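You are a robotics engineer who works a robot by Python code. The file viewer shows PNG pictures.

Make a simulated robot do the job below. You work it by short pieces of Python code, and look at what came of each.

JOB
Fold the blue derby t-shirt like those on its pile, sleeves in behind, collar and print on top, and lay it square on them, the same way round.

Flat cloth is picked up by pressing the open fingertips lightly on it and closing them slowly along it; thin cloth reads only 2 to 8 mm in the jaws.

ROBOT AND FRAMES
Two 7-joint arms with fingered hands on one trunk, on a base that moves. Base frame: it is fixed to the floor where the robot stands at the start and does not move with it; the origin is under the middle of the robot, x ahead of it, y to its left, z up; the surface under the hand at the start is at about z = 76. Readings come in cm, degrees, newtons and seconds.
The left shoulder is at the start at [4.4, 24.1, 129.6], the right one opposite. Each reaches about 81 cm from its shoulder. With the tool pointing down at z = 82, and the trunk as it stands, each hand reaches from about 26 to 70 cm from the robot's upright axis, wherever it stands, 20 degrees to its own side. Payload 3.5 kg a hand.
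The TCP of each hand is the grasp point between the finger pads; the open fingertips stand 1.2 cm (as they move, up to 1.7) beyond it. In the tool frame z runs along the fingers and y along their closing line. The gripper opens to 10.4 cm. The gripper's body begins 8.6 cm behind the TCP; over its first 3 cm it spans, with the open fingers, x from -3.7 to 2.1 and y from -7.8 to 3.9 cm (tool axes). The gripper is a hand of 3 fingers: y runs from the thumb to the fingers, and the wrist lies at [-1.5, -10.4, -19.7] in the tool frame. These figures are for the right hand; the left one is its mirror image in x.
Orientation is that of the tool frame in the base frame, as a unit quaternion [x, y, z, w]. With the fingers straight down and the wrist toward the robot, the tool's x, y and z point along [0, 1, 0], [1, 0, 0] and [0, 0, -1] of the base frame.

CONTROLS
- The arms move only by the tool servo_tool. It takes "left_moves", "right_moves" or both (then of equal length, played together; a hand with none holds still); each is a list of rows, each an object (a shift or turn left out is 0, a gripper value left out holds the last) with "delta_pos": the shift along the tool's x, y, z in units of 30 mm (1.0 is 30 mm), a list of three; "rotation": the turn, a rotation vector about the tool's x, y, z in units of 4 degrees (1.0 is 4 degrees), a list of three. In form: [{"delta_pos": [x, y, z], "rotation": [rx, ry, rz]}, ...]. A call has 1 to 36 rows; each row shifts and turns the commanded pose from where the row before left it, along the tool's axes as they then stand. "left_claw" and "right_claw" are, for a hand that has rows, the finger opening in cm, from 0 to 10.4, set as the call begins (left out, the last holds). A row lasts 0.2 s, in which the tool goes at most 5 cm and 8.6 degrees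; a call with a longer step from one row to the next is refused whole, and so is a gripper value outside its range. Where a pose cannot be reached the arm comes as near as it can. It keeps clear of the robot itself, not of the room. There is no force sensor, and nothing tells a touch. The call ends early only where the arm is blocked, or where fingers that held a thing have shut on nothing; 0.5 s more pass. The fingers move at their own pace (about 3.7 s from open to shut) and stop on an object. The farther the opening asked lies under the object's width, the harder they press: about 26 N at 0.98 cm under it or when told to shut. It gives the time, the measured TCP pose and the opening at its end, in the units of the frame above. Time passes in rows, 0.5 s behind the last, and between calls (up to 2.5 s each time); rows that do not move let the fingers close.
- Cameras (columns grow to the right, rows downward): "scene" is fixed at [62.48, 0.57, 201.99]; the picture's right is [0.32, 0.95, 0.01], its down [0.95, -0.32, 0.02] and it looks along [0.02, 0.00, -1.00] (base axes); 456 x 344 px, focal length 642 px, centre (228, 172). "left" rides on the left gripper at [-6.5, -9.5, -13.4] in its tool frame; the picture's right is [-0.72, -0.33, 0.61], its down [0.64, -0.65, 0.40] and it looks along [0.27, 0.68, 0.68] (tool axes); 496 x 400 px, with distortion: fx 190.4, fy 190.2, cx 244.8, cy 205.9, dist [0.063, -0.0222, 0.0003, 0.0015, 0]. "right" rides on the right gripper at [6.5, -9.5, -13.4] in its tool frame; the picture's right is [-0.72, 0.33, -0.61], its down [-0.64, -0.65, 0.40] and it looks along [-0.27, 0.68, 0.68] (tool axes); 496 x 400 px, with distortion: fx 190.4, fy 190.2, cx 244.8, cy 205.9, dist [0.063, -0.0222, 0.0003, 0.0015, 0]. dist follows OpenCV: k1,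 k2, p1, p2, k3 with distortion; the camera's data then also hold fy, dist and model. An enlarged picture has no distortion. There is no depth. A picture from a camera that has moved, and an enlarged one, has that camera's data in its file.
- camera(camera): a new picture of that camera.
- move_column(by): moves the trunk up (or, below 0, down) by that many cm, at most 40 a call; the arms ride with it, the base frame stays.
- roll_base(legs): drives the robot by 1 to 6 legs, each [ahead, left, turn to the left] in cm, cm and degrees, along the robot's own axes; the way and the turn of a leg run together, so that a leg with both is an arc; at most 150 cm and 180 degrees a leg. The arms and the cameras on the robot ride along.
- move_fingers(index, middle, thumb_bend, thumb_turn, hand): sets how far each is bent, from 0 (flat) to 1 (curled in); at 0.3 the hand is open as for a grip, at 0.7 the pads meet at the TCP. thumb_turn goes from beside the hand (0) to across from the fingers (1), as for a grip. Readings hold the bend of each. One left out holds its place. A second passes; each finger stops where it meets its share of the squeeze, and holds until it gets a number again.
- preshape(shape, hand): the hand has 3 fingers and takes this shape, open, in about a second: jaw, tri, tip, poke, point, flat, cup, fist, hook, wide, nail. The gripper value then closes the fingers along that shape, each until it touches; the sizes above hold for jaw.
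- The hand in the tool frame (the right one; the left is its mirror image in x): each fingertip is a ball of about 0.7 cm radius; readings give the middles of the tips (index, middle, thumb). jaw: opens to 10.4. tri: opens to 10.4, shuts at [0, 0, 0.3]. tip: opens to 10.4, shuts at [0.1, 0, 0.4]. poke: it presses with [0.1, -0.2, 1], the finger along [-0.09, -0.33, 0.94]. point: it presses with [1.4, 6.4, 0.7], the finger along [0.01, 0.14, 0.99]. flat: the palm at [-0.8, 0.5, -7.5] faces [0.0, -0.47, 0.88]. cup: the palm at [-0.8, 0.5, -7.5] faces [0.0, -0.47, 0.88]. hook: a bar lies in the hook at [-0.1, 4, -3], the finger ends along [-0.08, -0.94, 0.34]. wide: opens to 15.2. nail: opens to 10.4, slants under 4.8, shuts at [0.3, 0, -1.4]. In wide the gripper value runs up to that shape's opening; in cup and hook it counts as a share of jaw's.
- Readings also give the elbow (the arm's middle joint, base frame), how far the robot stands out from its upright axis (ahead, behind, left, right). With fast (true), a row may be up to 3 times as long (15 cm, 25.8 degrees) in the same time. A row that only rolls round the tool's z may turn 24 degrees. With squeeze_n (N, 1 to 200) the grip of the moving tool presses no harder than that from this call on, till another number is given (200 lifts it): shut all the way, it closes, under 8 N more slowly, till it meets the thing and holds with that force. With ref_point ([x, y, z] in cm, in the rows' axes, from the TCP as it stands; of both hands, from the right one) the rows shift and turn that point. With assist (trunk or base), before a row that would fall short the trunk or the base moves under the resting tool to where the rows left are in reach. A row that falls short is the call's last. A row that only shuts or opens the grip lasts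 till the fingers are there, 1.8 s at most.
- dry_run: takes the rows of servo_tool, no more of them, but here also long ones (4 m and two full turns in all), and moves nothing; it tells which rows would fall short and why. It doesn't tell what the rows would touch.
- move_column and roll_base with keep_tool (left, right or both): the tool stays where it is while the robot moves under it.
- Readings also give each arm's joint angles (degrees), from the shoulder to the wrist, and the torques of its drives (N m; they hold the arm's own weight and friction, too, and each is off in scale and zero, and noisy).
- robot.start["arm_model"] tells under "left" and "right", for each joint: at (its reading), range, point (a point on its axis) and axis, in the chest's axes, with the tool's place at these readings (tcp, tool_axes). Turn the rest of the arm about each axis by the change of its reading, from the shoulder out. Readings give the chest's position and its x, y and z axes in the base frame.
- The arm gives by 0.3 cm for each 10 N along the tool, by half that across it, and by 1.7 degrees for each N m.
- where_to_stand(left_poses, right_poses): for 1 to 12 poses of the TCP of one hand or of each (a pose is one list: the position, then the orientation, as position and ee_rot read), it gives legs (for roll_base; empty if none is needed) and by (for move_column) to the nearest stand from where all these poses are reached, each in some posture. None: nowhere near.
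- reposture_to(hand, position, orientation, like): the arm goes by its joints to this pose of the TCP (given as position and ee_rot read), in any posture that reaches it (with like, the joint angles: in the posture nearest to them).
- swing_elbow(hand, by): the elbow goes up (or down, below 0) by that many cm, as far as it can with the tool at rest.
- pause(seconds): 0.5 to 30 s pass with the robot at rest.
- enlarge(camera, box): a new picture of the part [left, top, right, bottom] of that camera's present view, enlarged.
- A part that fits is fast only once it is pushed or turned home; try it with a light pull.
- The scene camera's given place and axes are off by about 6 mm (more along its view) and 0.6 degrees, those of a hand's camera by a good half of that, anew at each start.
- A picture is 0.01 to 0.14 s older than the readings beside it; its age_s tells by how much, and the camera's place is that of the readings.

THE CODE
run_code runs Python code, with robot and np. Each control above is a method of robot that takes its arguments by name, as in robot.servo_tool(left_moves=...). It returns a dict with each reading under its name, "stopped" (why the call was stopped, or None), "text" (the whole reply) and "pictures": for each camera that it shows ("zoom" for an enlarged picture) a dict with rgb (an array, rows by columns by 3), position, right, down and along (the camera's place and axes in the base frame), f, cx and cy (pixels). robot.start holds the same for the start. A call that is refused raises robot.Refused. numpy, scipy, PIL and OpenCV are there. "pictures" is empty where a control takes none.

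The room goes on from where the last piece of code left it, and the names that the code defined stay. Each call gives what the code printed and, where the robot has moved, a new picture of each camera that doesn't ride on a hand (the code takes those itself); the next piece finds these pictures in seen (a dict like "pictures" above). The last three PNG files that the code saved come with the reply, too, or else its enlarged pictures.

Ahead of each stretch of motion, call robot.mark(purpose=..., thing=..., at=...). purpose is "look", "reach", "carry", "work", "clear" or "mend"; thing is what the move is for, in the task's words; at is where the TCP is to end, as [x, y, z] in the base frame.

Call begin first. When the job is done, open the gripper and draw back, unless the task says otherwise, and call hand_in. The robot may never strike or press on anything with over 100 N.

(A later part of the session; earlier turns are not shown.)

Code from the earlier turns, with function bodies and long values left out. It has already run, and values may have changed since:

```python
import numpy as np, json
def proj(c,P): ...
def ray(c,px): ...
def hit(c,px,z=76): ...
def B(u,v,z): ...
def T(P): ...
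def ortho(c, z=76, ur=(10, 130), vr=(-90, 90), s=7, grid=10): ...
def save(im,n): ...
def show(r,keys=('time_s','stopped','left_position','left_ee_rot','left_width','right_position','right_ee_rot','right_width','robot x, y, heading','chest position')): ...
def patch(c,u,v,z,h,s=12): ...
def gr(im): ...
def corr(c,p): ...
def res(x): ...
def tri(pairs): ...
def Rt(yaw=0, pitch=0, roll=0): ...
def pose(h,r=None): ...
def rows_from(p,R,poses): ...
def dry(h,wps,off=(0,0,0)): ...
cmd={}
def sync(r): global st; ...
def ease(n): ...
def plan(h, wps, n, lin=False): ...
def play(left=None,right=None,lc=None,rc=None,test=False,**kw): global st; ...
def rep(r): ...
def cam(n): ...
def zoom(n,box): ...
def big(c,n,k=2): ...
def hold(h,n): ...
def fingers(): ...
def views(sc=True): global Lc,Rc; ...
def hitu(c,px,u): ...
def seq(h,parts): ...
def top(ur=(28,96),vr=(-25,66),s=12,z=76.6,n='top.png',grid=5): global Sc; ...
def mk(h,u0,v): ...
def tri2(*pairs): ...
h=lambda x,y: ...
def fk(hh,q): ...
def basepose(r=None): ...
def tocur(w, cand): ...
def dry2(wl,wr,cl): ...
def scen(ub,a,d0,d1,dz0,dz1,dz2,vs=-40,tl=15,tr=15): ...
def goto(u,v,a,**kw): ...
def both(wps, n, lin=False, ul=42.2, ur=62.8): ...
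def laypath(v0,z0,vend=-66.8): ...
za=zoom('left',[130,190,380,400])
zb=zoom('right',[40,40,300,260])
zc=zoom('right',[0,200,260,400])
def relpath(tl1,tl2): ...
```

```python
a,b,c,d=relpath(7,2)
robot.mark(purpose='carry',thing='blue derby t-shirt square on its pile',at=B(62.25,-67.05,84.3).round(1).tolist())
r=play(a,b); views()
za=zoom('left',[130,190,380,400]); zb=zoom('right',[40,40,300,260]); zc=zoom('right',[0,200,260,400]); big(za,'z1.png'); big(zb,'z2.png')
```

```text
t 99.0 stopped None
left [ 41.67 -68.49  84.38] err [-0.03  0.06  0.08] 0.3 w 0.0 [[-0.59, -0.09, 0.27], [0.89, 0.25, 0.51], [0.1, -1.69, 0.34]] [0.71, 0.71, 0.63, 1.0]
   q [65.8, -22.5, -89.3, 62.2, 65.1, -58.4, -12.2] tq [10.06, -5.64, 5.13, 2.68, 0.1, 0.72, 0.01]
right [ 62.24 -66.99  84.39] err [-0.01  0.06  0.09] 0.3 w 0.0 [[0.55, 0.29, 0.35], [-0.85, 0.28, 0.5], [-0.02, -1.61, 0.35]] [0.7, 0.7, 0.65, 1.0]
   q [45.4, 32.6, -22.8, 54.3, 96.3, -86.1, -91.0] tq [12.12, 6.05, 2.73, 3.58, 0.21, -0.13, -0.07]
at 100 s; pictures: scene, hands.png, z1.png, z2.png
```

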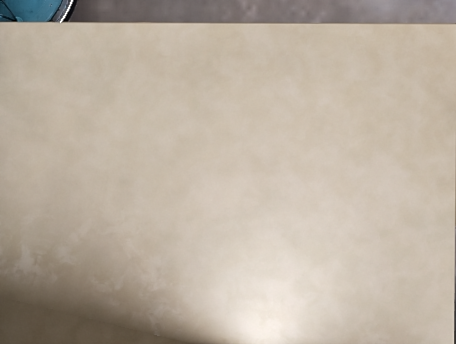

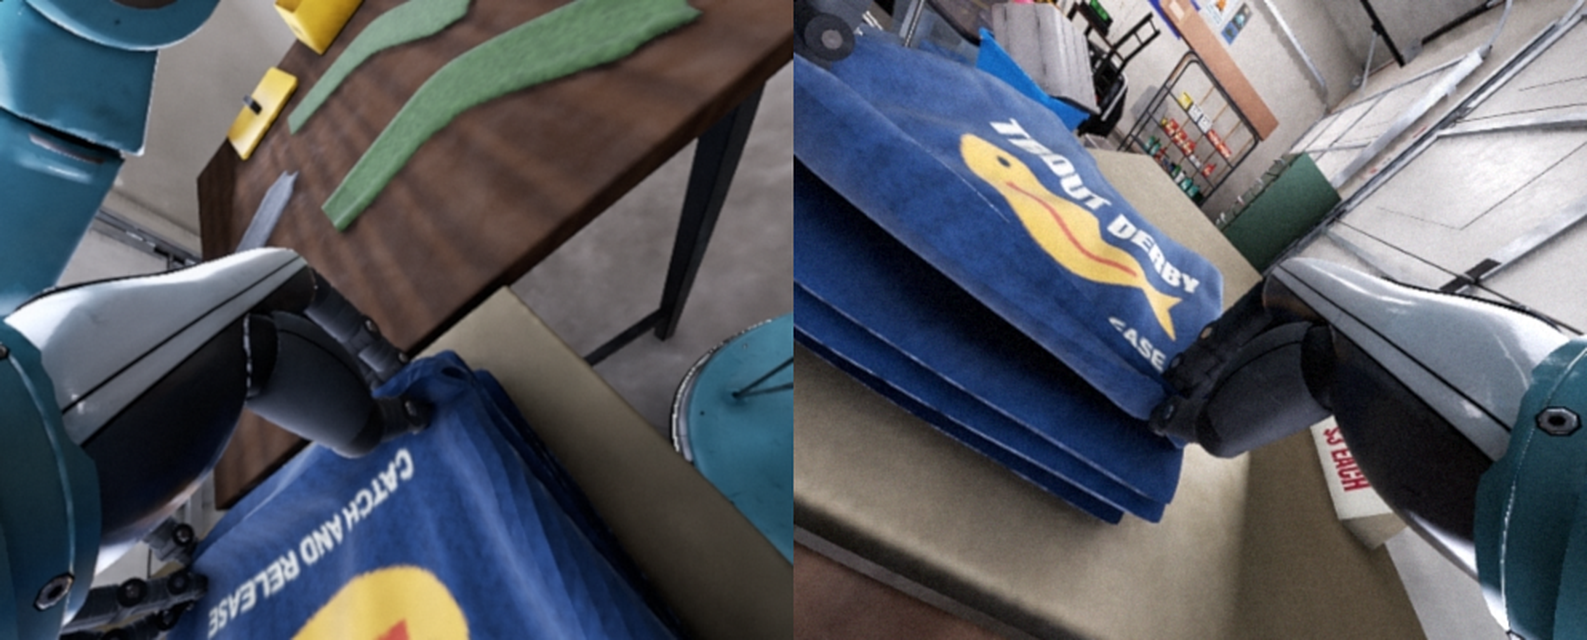

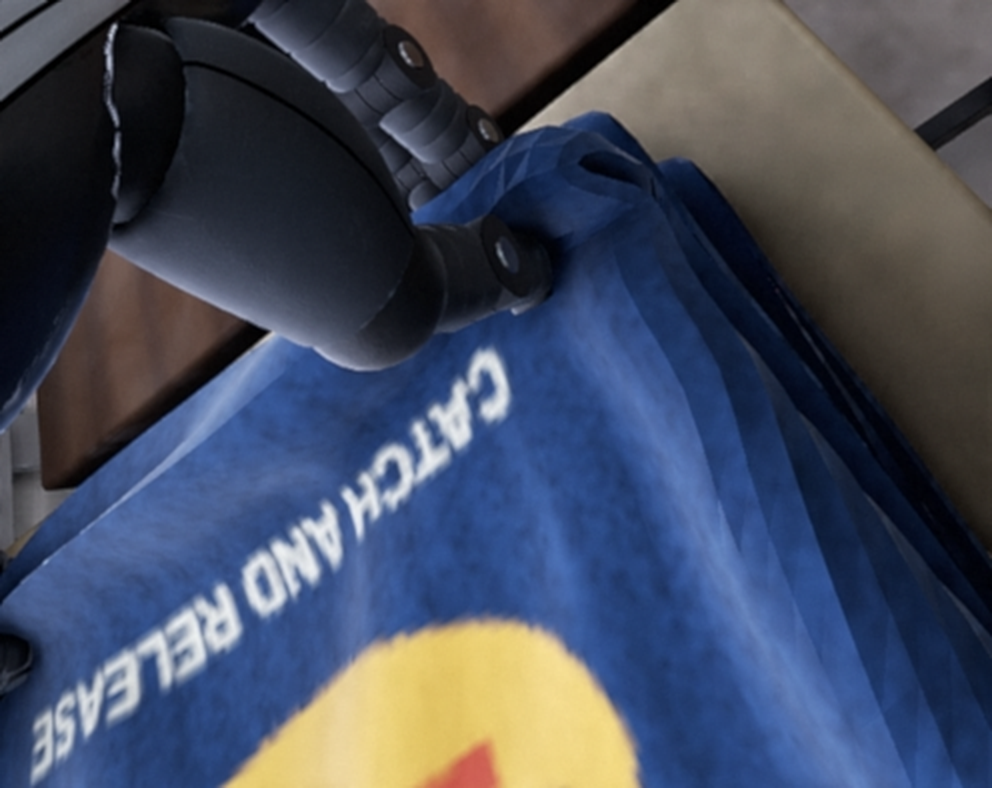

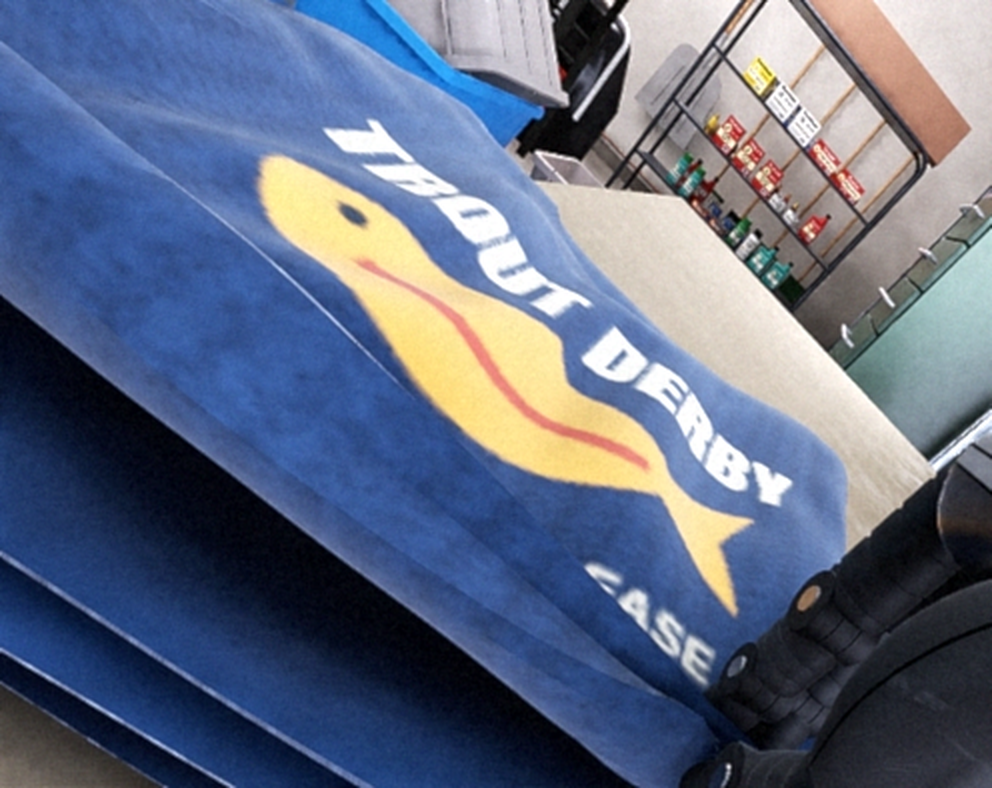

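```python
c=seq('left',[([(41.7,-69.7,85.5,-90,-2)],10,True),([(41.7,-69.5,91,-90,0)],6,False)])
d=seq('right',[([(62.25,-68.4,85.3,90,20)],10,True),([(62.25,-68.9,91,90,16)],6,False)])
t=play(c,d,test=True)
if 'short' not in t:
    robot.mark(purpose='clear',thing='blue derby t-shirt on its pile',at=B(62.25,-68.9,91).round(1).tolist())
    r=play(c,d,6.5,6.5); views()
    save(np.hstack([ortho(Rc,z=83.5,ur=(30,75),vr=(-78,-25),s=14),ortho(Lc,z=83.5,ur=(30,75),vr=(-78,-25),s=14)]),'o.png')
```

```text
every row is in reach
left fingertips at the last pose, as now bent (base frame): [[16.6, -79.0, 90.7], [18.0, -79.6, 90.5], [17.9, -77.6, 90.7]]
right fingertips at the last pose, as now bent (base frame): [[36.5, -84.7, 90.7], [37.9, -85.0, 90.6], [36.5, -86.5, 90.3]]
t 104.3 stopped None
left [ 41.66 -69.43  91.01] err [-0.04  0.07  0.01] 0.3 w 6.42 [[-0.65, 3.92, 0.36], [1.05, 3.88, 0.41], [0.0, -4.14, 0.26]] [0.45, 0.45, 0.46, 0.99]
   q [71.6, -18.6, -85.7, 73.1, 67.6, -57.9, -6.8] tq [11.38, -4.93, 5.86, 1.92, 0.17, 0.56, -0.01]
right [ 62.3  -68.86  91.04] err [0.05 0.04 0.04] 0.3 w 6.45 [[0.65, 3.88, 0.39], [-1.11, 3.95, 0.36], [-0.03, -4.08, 0.32]] [0.45, 0.45, 0.45, 0.99]
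   q [47.7, 38.1, -21.8, 66.1, 95.8, -90.0, -79.0] tq [13.0, 5.6, 3.61, 4.37, 0.84, 0.02, 0.03]
at 104 s; pictures: scene, hands.png, o.png
```

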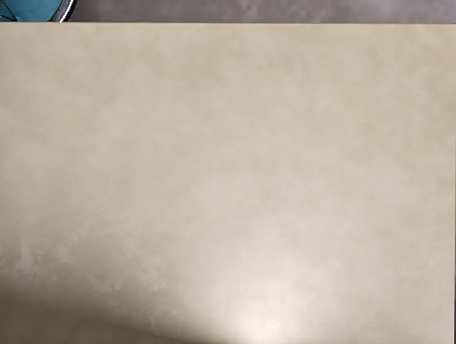

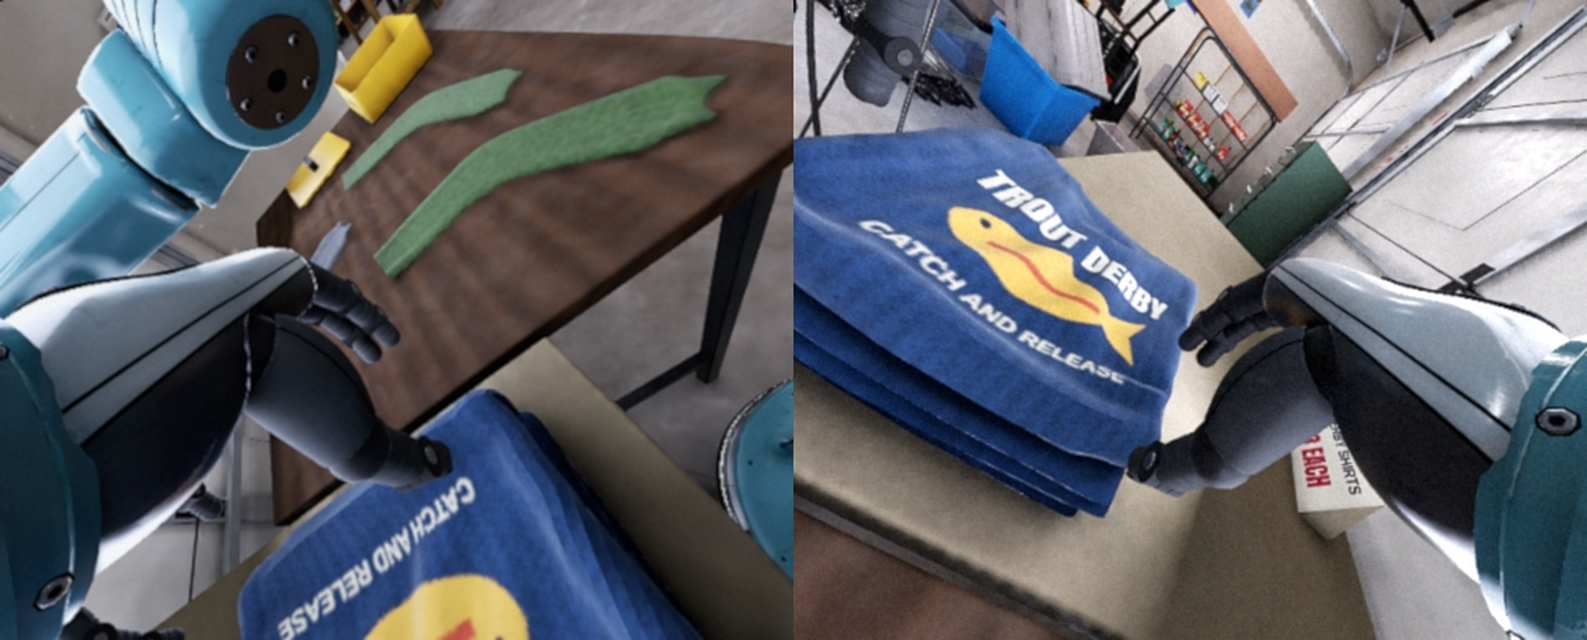

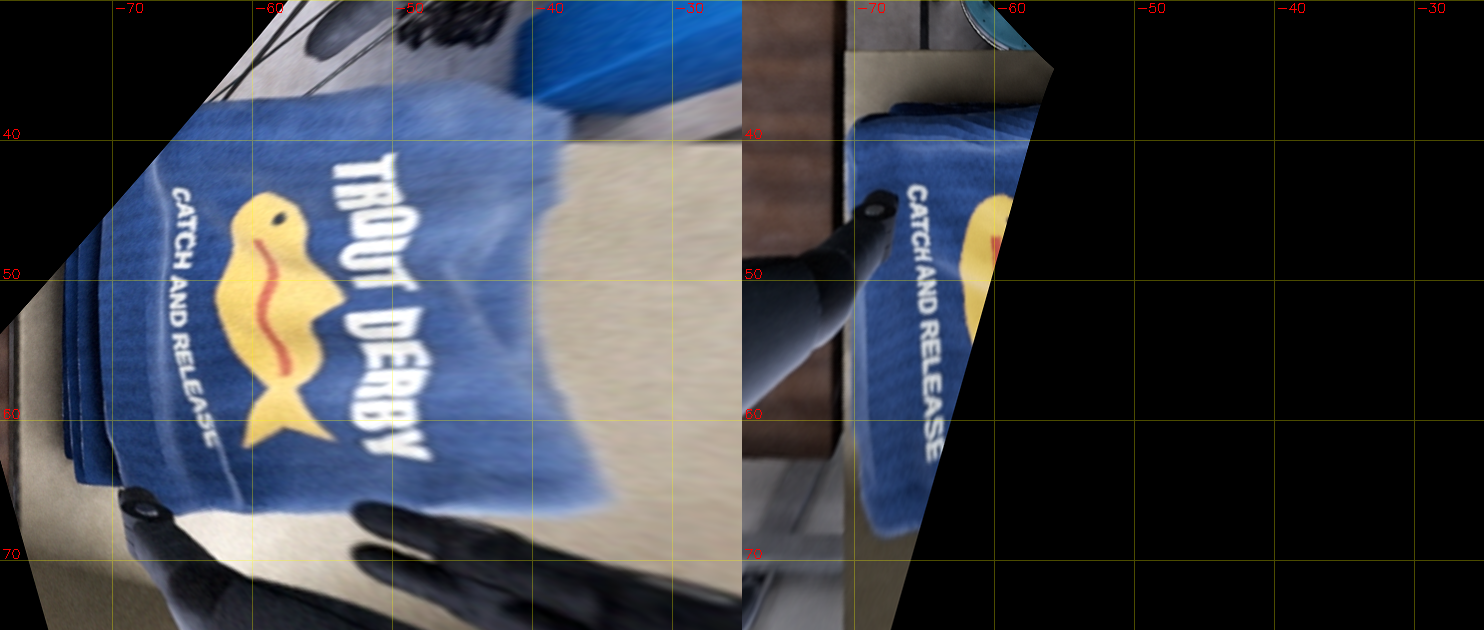

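```python
def simcam(hh,w):
    R=Rt(*w[3:]); p=B(*w[:3]); s=1 if hh=='right' else -1
    c=dict(Lc if hh=='left' else Rc); p0,R0m=pose(hh); Q=R*R0m.inv()
    for k in ('right','down','along'): c[k]=Q.apply(c[k])
    c['position']=p+Q.apply(c['position']-p0); return c
cor=np.array([B(38,-70,83),B(66,-70,83),B(66,-35,83),B(38,-35,83),B(38,-35,76),B(66,-35,76)])
for hh,w in (('left',(44,-20,98,-40)),('left',(46,-18,97,-25)),('right',(50,-76,104,20)),('right',(52,-78,104,35)),('right',(55,-76,106,10))):
    print(hh,w,proj(simcam(hh,w),cor).round().astype(int).tolist())
pl=plan('left',[(42,-58,97,-80),(44,-35,99,-50),(46,-18,98,-28)],20); pr=plan('right',[(60,-71,97,75,12),(56,-75,102,48,5),(53,-77,104,25,0)],20)
t=play(pl,pr,test=True)
```

```text
left (44, -20, 98, -40) [[422, 2], [284, 68], [240, 180], [385, 179], [390, 201], [257, 193]]
code48:8: RuntimeWarning: invalid value encountered in cast
  print(hh,w,proj(simcam(hh,w),cor).round().astype(int).tolist())
left (46, -18, 97, -25) [[-9223372036854775808, 4], [353, 14], [270, 151], [453, 179], [448, 205], [285, 168]]
right (50, -76, 104, 20) [[38, 308], [209, 209], [116, 75], [-9223372036854775808, 82], [-9223372036854775808, 108], [112, 100]]
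right (52, -78, 104, 35) [[17, 266], [213, 216], [160, 89], [-21, 44], [-14, 80], [152, 110]]
right (55, -76, 106, 10) [[-12, 374], [179, 217], [37, 71], [-9223372036854775808, 352], [-9223372036854775808, 196], [41, 101]]
every row is in reach
left fingertips at the last pose, as now bent (base frame): [[40.1, -35.0, 97.6], [41.3, -33.9, 97.6], [35.0, -28.8, 97.7]]
right fingertips at the last pose, as now bent (base frame): [[29.4, -88.8, 103.6], [29.7, -90.5, 103.6], [21.5, -90.3, 103.7]]
at 104 s; pictures: scene
```

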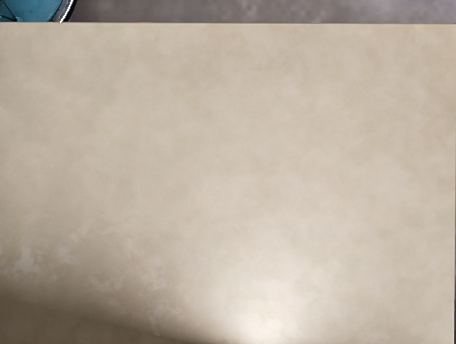

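```python
pl=plan('left',[(42,-58,97,-82),(43.5,-37,100,-62),(44,-22,101,-45)],20); pr=plan('right',[(59,-71,97,78,12),(53,-74,103,58,5),(48,-76,107,40,0)],20)
t=play(pl,pr,test=True)
if 'short' not in t:
    robot.mark(purpose='clear',thing='blue derby t-shirt on its pile',at=B(48,-76,107).round(1).tolist())
    r=play(pl,pr,10.4,10.4); views()
    za=zoom('left',[225,10,435,230]); zb=zoom('right',[10,50,250,280]); big(za,'z1.png'); big(zb,'z2.png')
```

```text
every row is in reach
left fingertips at the last pose, as now bent (base frame): [[35.8, -38.7, 100.5], [37.4, -37.9, 100.5], [32.8, -31.2, 100.6]]
right fingertips at the last pose, as now bent (base frame): [[24.6, -85.3, 106.6], [25.3, -86.9, 106.6], [17.3, -88.8, 106.7]]
t 108.6 stopped None
left [ 43.96 -21.98 100.97] err [-0.04  0.02 -0.03] 0.4 w 10.05 [[-0.59, 5.71, 0.37], [1.08, 5.88, 0.37], [-0.05, -5.99, 0.19]] [0.31, 0.3, 0.32, 0.97]
   q [73.3, 74.4, -66.1, 135.5, 80.2, -58.4, 10.5] tq [7.68, 2.92, 5.72, -0.14, 0.01, 0.53, 0.03]
right [ 48.07 -75.99 107.01] err [0.07 0.01 0.01] 0.3 w 9.75 [[0.68, 5.86, 0.33], [-1.07, 5.96, 0.45], [-0.04, -5.82, 0.23]] [0.3, 0.3, 0.34, 0.97]
   q [3.7, 71.9, 26.2, 131.8, 89.3, -81.7, 2.5] tq [5.63, 9.53, 4.1, 0.64, 0.08, 0.58, -0.05]
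at 110 s; pictures: scene, hands.png, z1.png, z2.png
```

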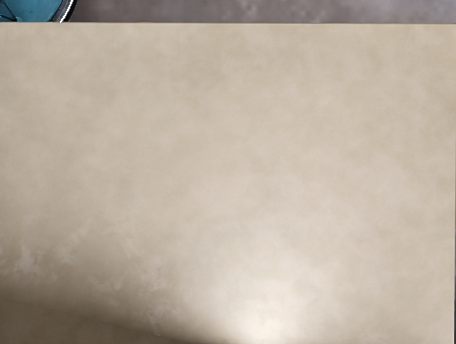

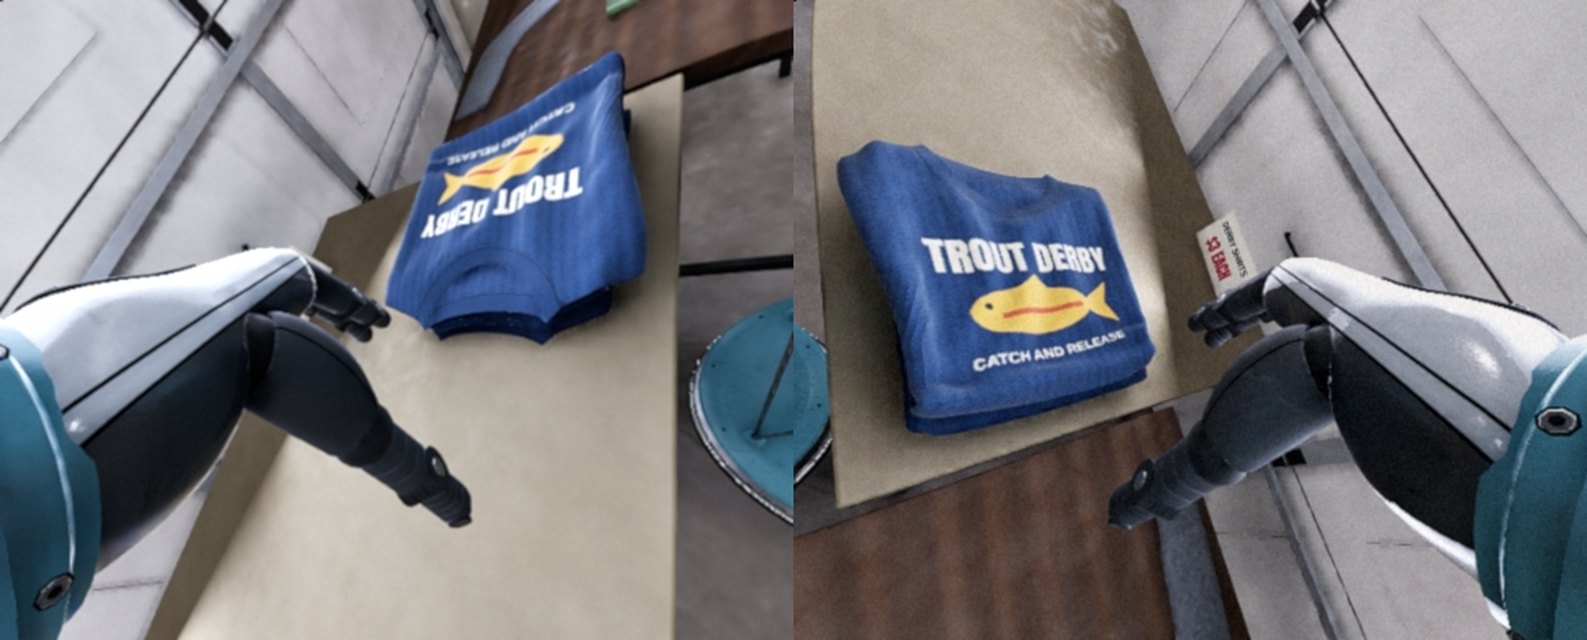

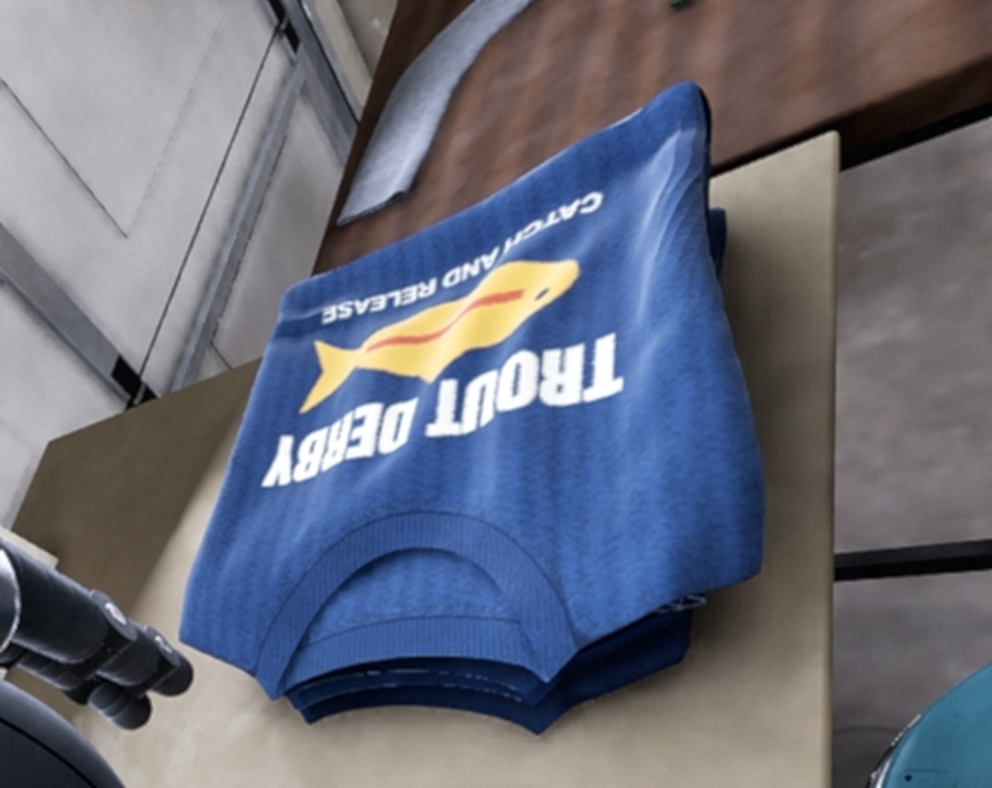

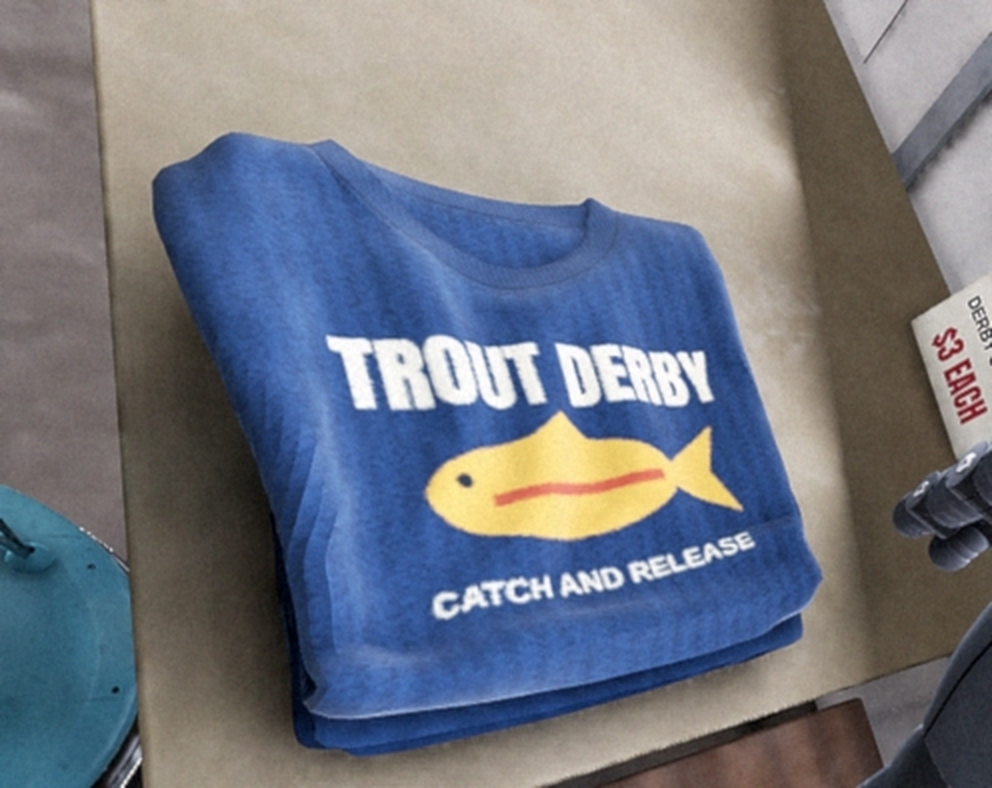

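```python
for n,p,q in [('collar near',(546,683),(329,139)),('collar far',(275,699),(590,197)),('far shoulder',(180,641),(692,226)),('near shoulder',(762,572),(153,183)),('eye',(542,295),(465,480)),('fin',(428,383),(560,410)),('tail1',(317,340),(742,512)),('tail2',(300,413),(711,426)),('T',(622,392),(326,336)),('Y',(262,487),(706,351)),('C',(601,195),(436,617)),('collar front',(418,511),(515,288)),('fold near',(697,84),(310,708)),('fold far',(285,290),(820,580))]:
    print(n,tri2((za,h(*p)),(zb,h(*q))))
print('pile bottom tips',T(hit(za,h(538,735),76.1)).round(1),T(hit(za,h(309,724),76.1)).round(1),'sh',T(hit(za,h(685,660),76.6)).round(1))
save(np.hstack([ortho(zb,z=83.3,ur=(30,75),vr=(-78,-27),s=14,grid=5),ortho(za,z=83.3,ur=(30,75),vr=(-78,-27),s=14,grid=5)]),'o.png')
zz=zoom('left',[320,130,420,230]); big(zz,'z1.png')
```

```text
collar near (array([ 42.83, -34.76,  82.18]), [[-0.6, -0.0], [-0.6, -0.0]])
collar far (array([ 58.26, -33.9 ,  82.03]), [[-1.7, -0.2], [-1.3, 0.4]])
far shoulder (array([ 64.96, -36.9 ,  84.56]), [[-0.2, -0.0], [-0.1, 0.1]])
near shoulder (array([ 35.26, -40.14,  81.5 ]), [[-1.9, 0.2], [-1.8, -0.3]])
eye (array([ 45.65, -58.67,  83.73]), [[-1.6, 0.3], [-1.8, 0.4]])
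fin (array([ 51.43, -54.2 ,  83.93]), [[-0.5, 0.0], [-0.5, 0.1]])
tail1 (array([ 61.39, -61.83,  84.1 ]), [[-1.2, -0.1], [-1.2, 0.5]])
tail2 (array([ 61.13, -55.1 ,  83.98]), [[-1.5, -0.2], [-1.4, 0.6]])
T (array([ 40.92, -50.07,  83.48]), [[-1.7, 0.3], [-1.8, 0.1]])
Y (array([ 62.45, -48.92,  84.23]), [[-1.9, -0.3], [-1.7, 0.7]])
C (array([ 43.37, -65.82,  83.32]), [[-1.3, 0.4], [-1.7, 0.5]])
collar front (array([ 50.66, -45.04,  83.43]), [[-1.7, -0.0], [-1.5, 0.3]])
fold near (array([ 38.55, -69.31,  84.88]), [[0.9, -0.4], [1.3, -0.3]])
fold far (array([ 65.21, -67.7 ,  85.06]), [[-0.6, -0.1], [-0.6, 0.3]])
pile bottom tips [ 44.7 -34.5  76.1] [ 59.3 -34.6  76.1] sh [ 38.3 -38.5  76.6]
at 112 s; pictures: o.png, z1.png
```

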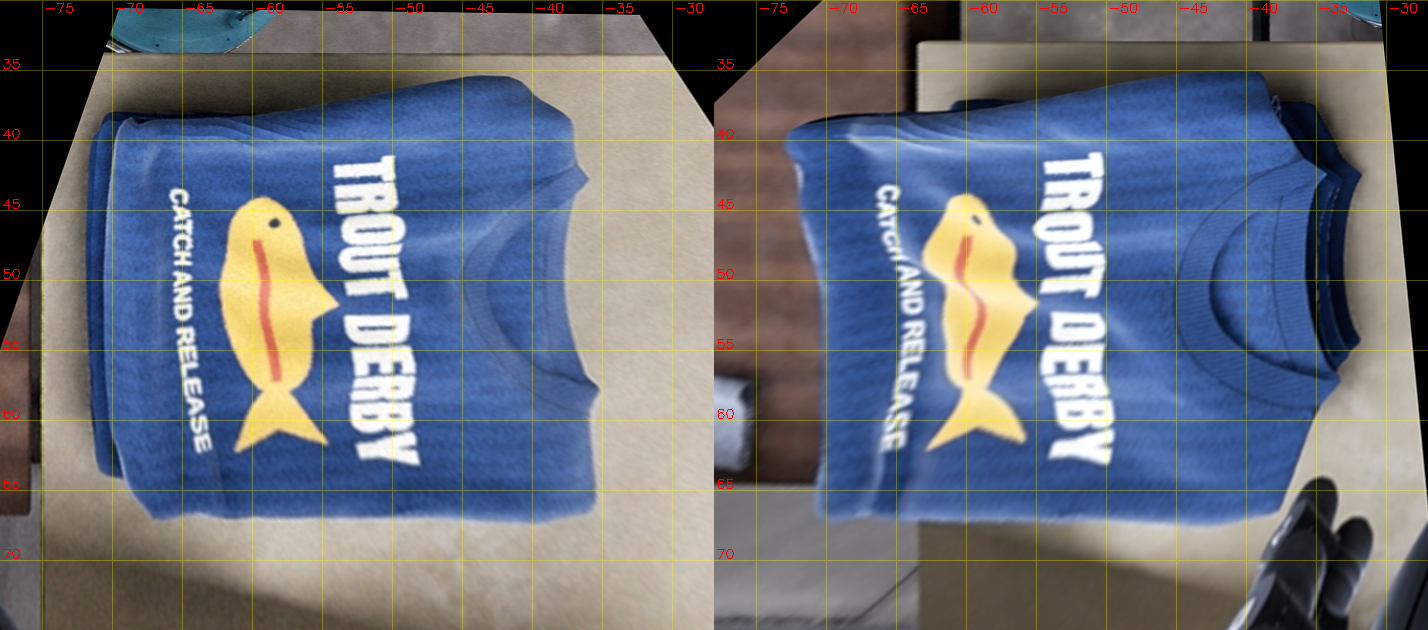

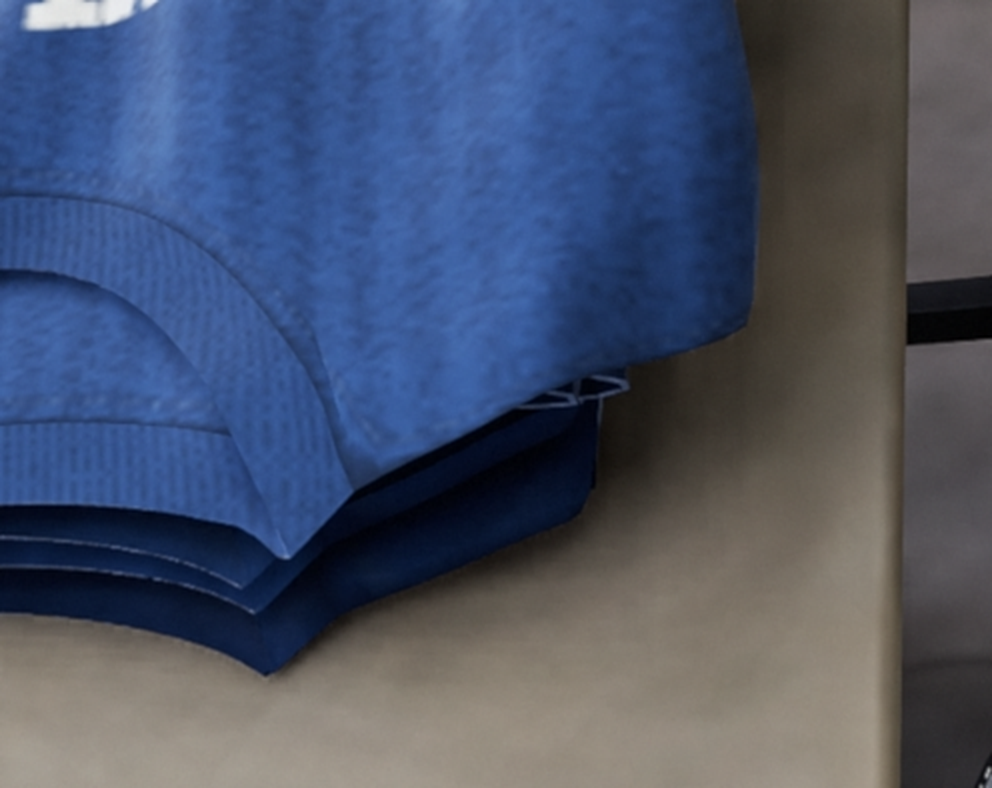

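Request:
hand_in()

```text
Handed in.
```

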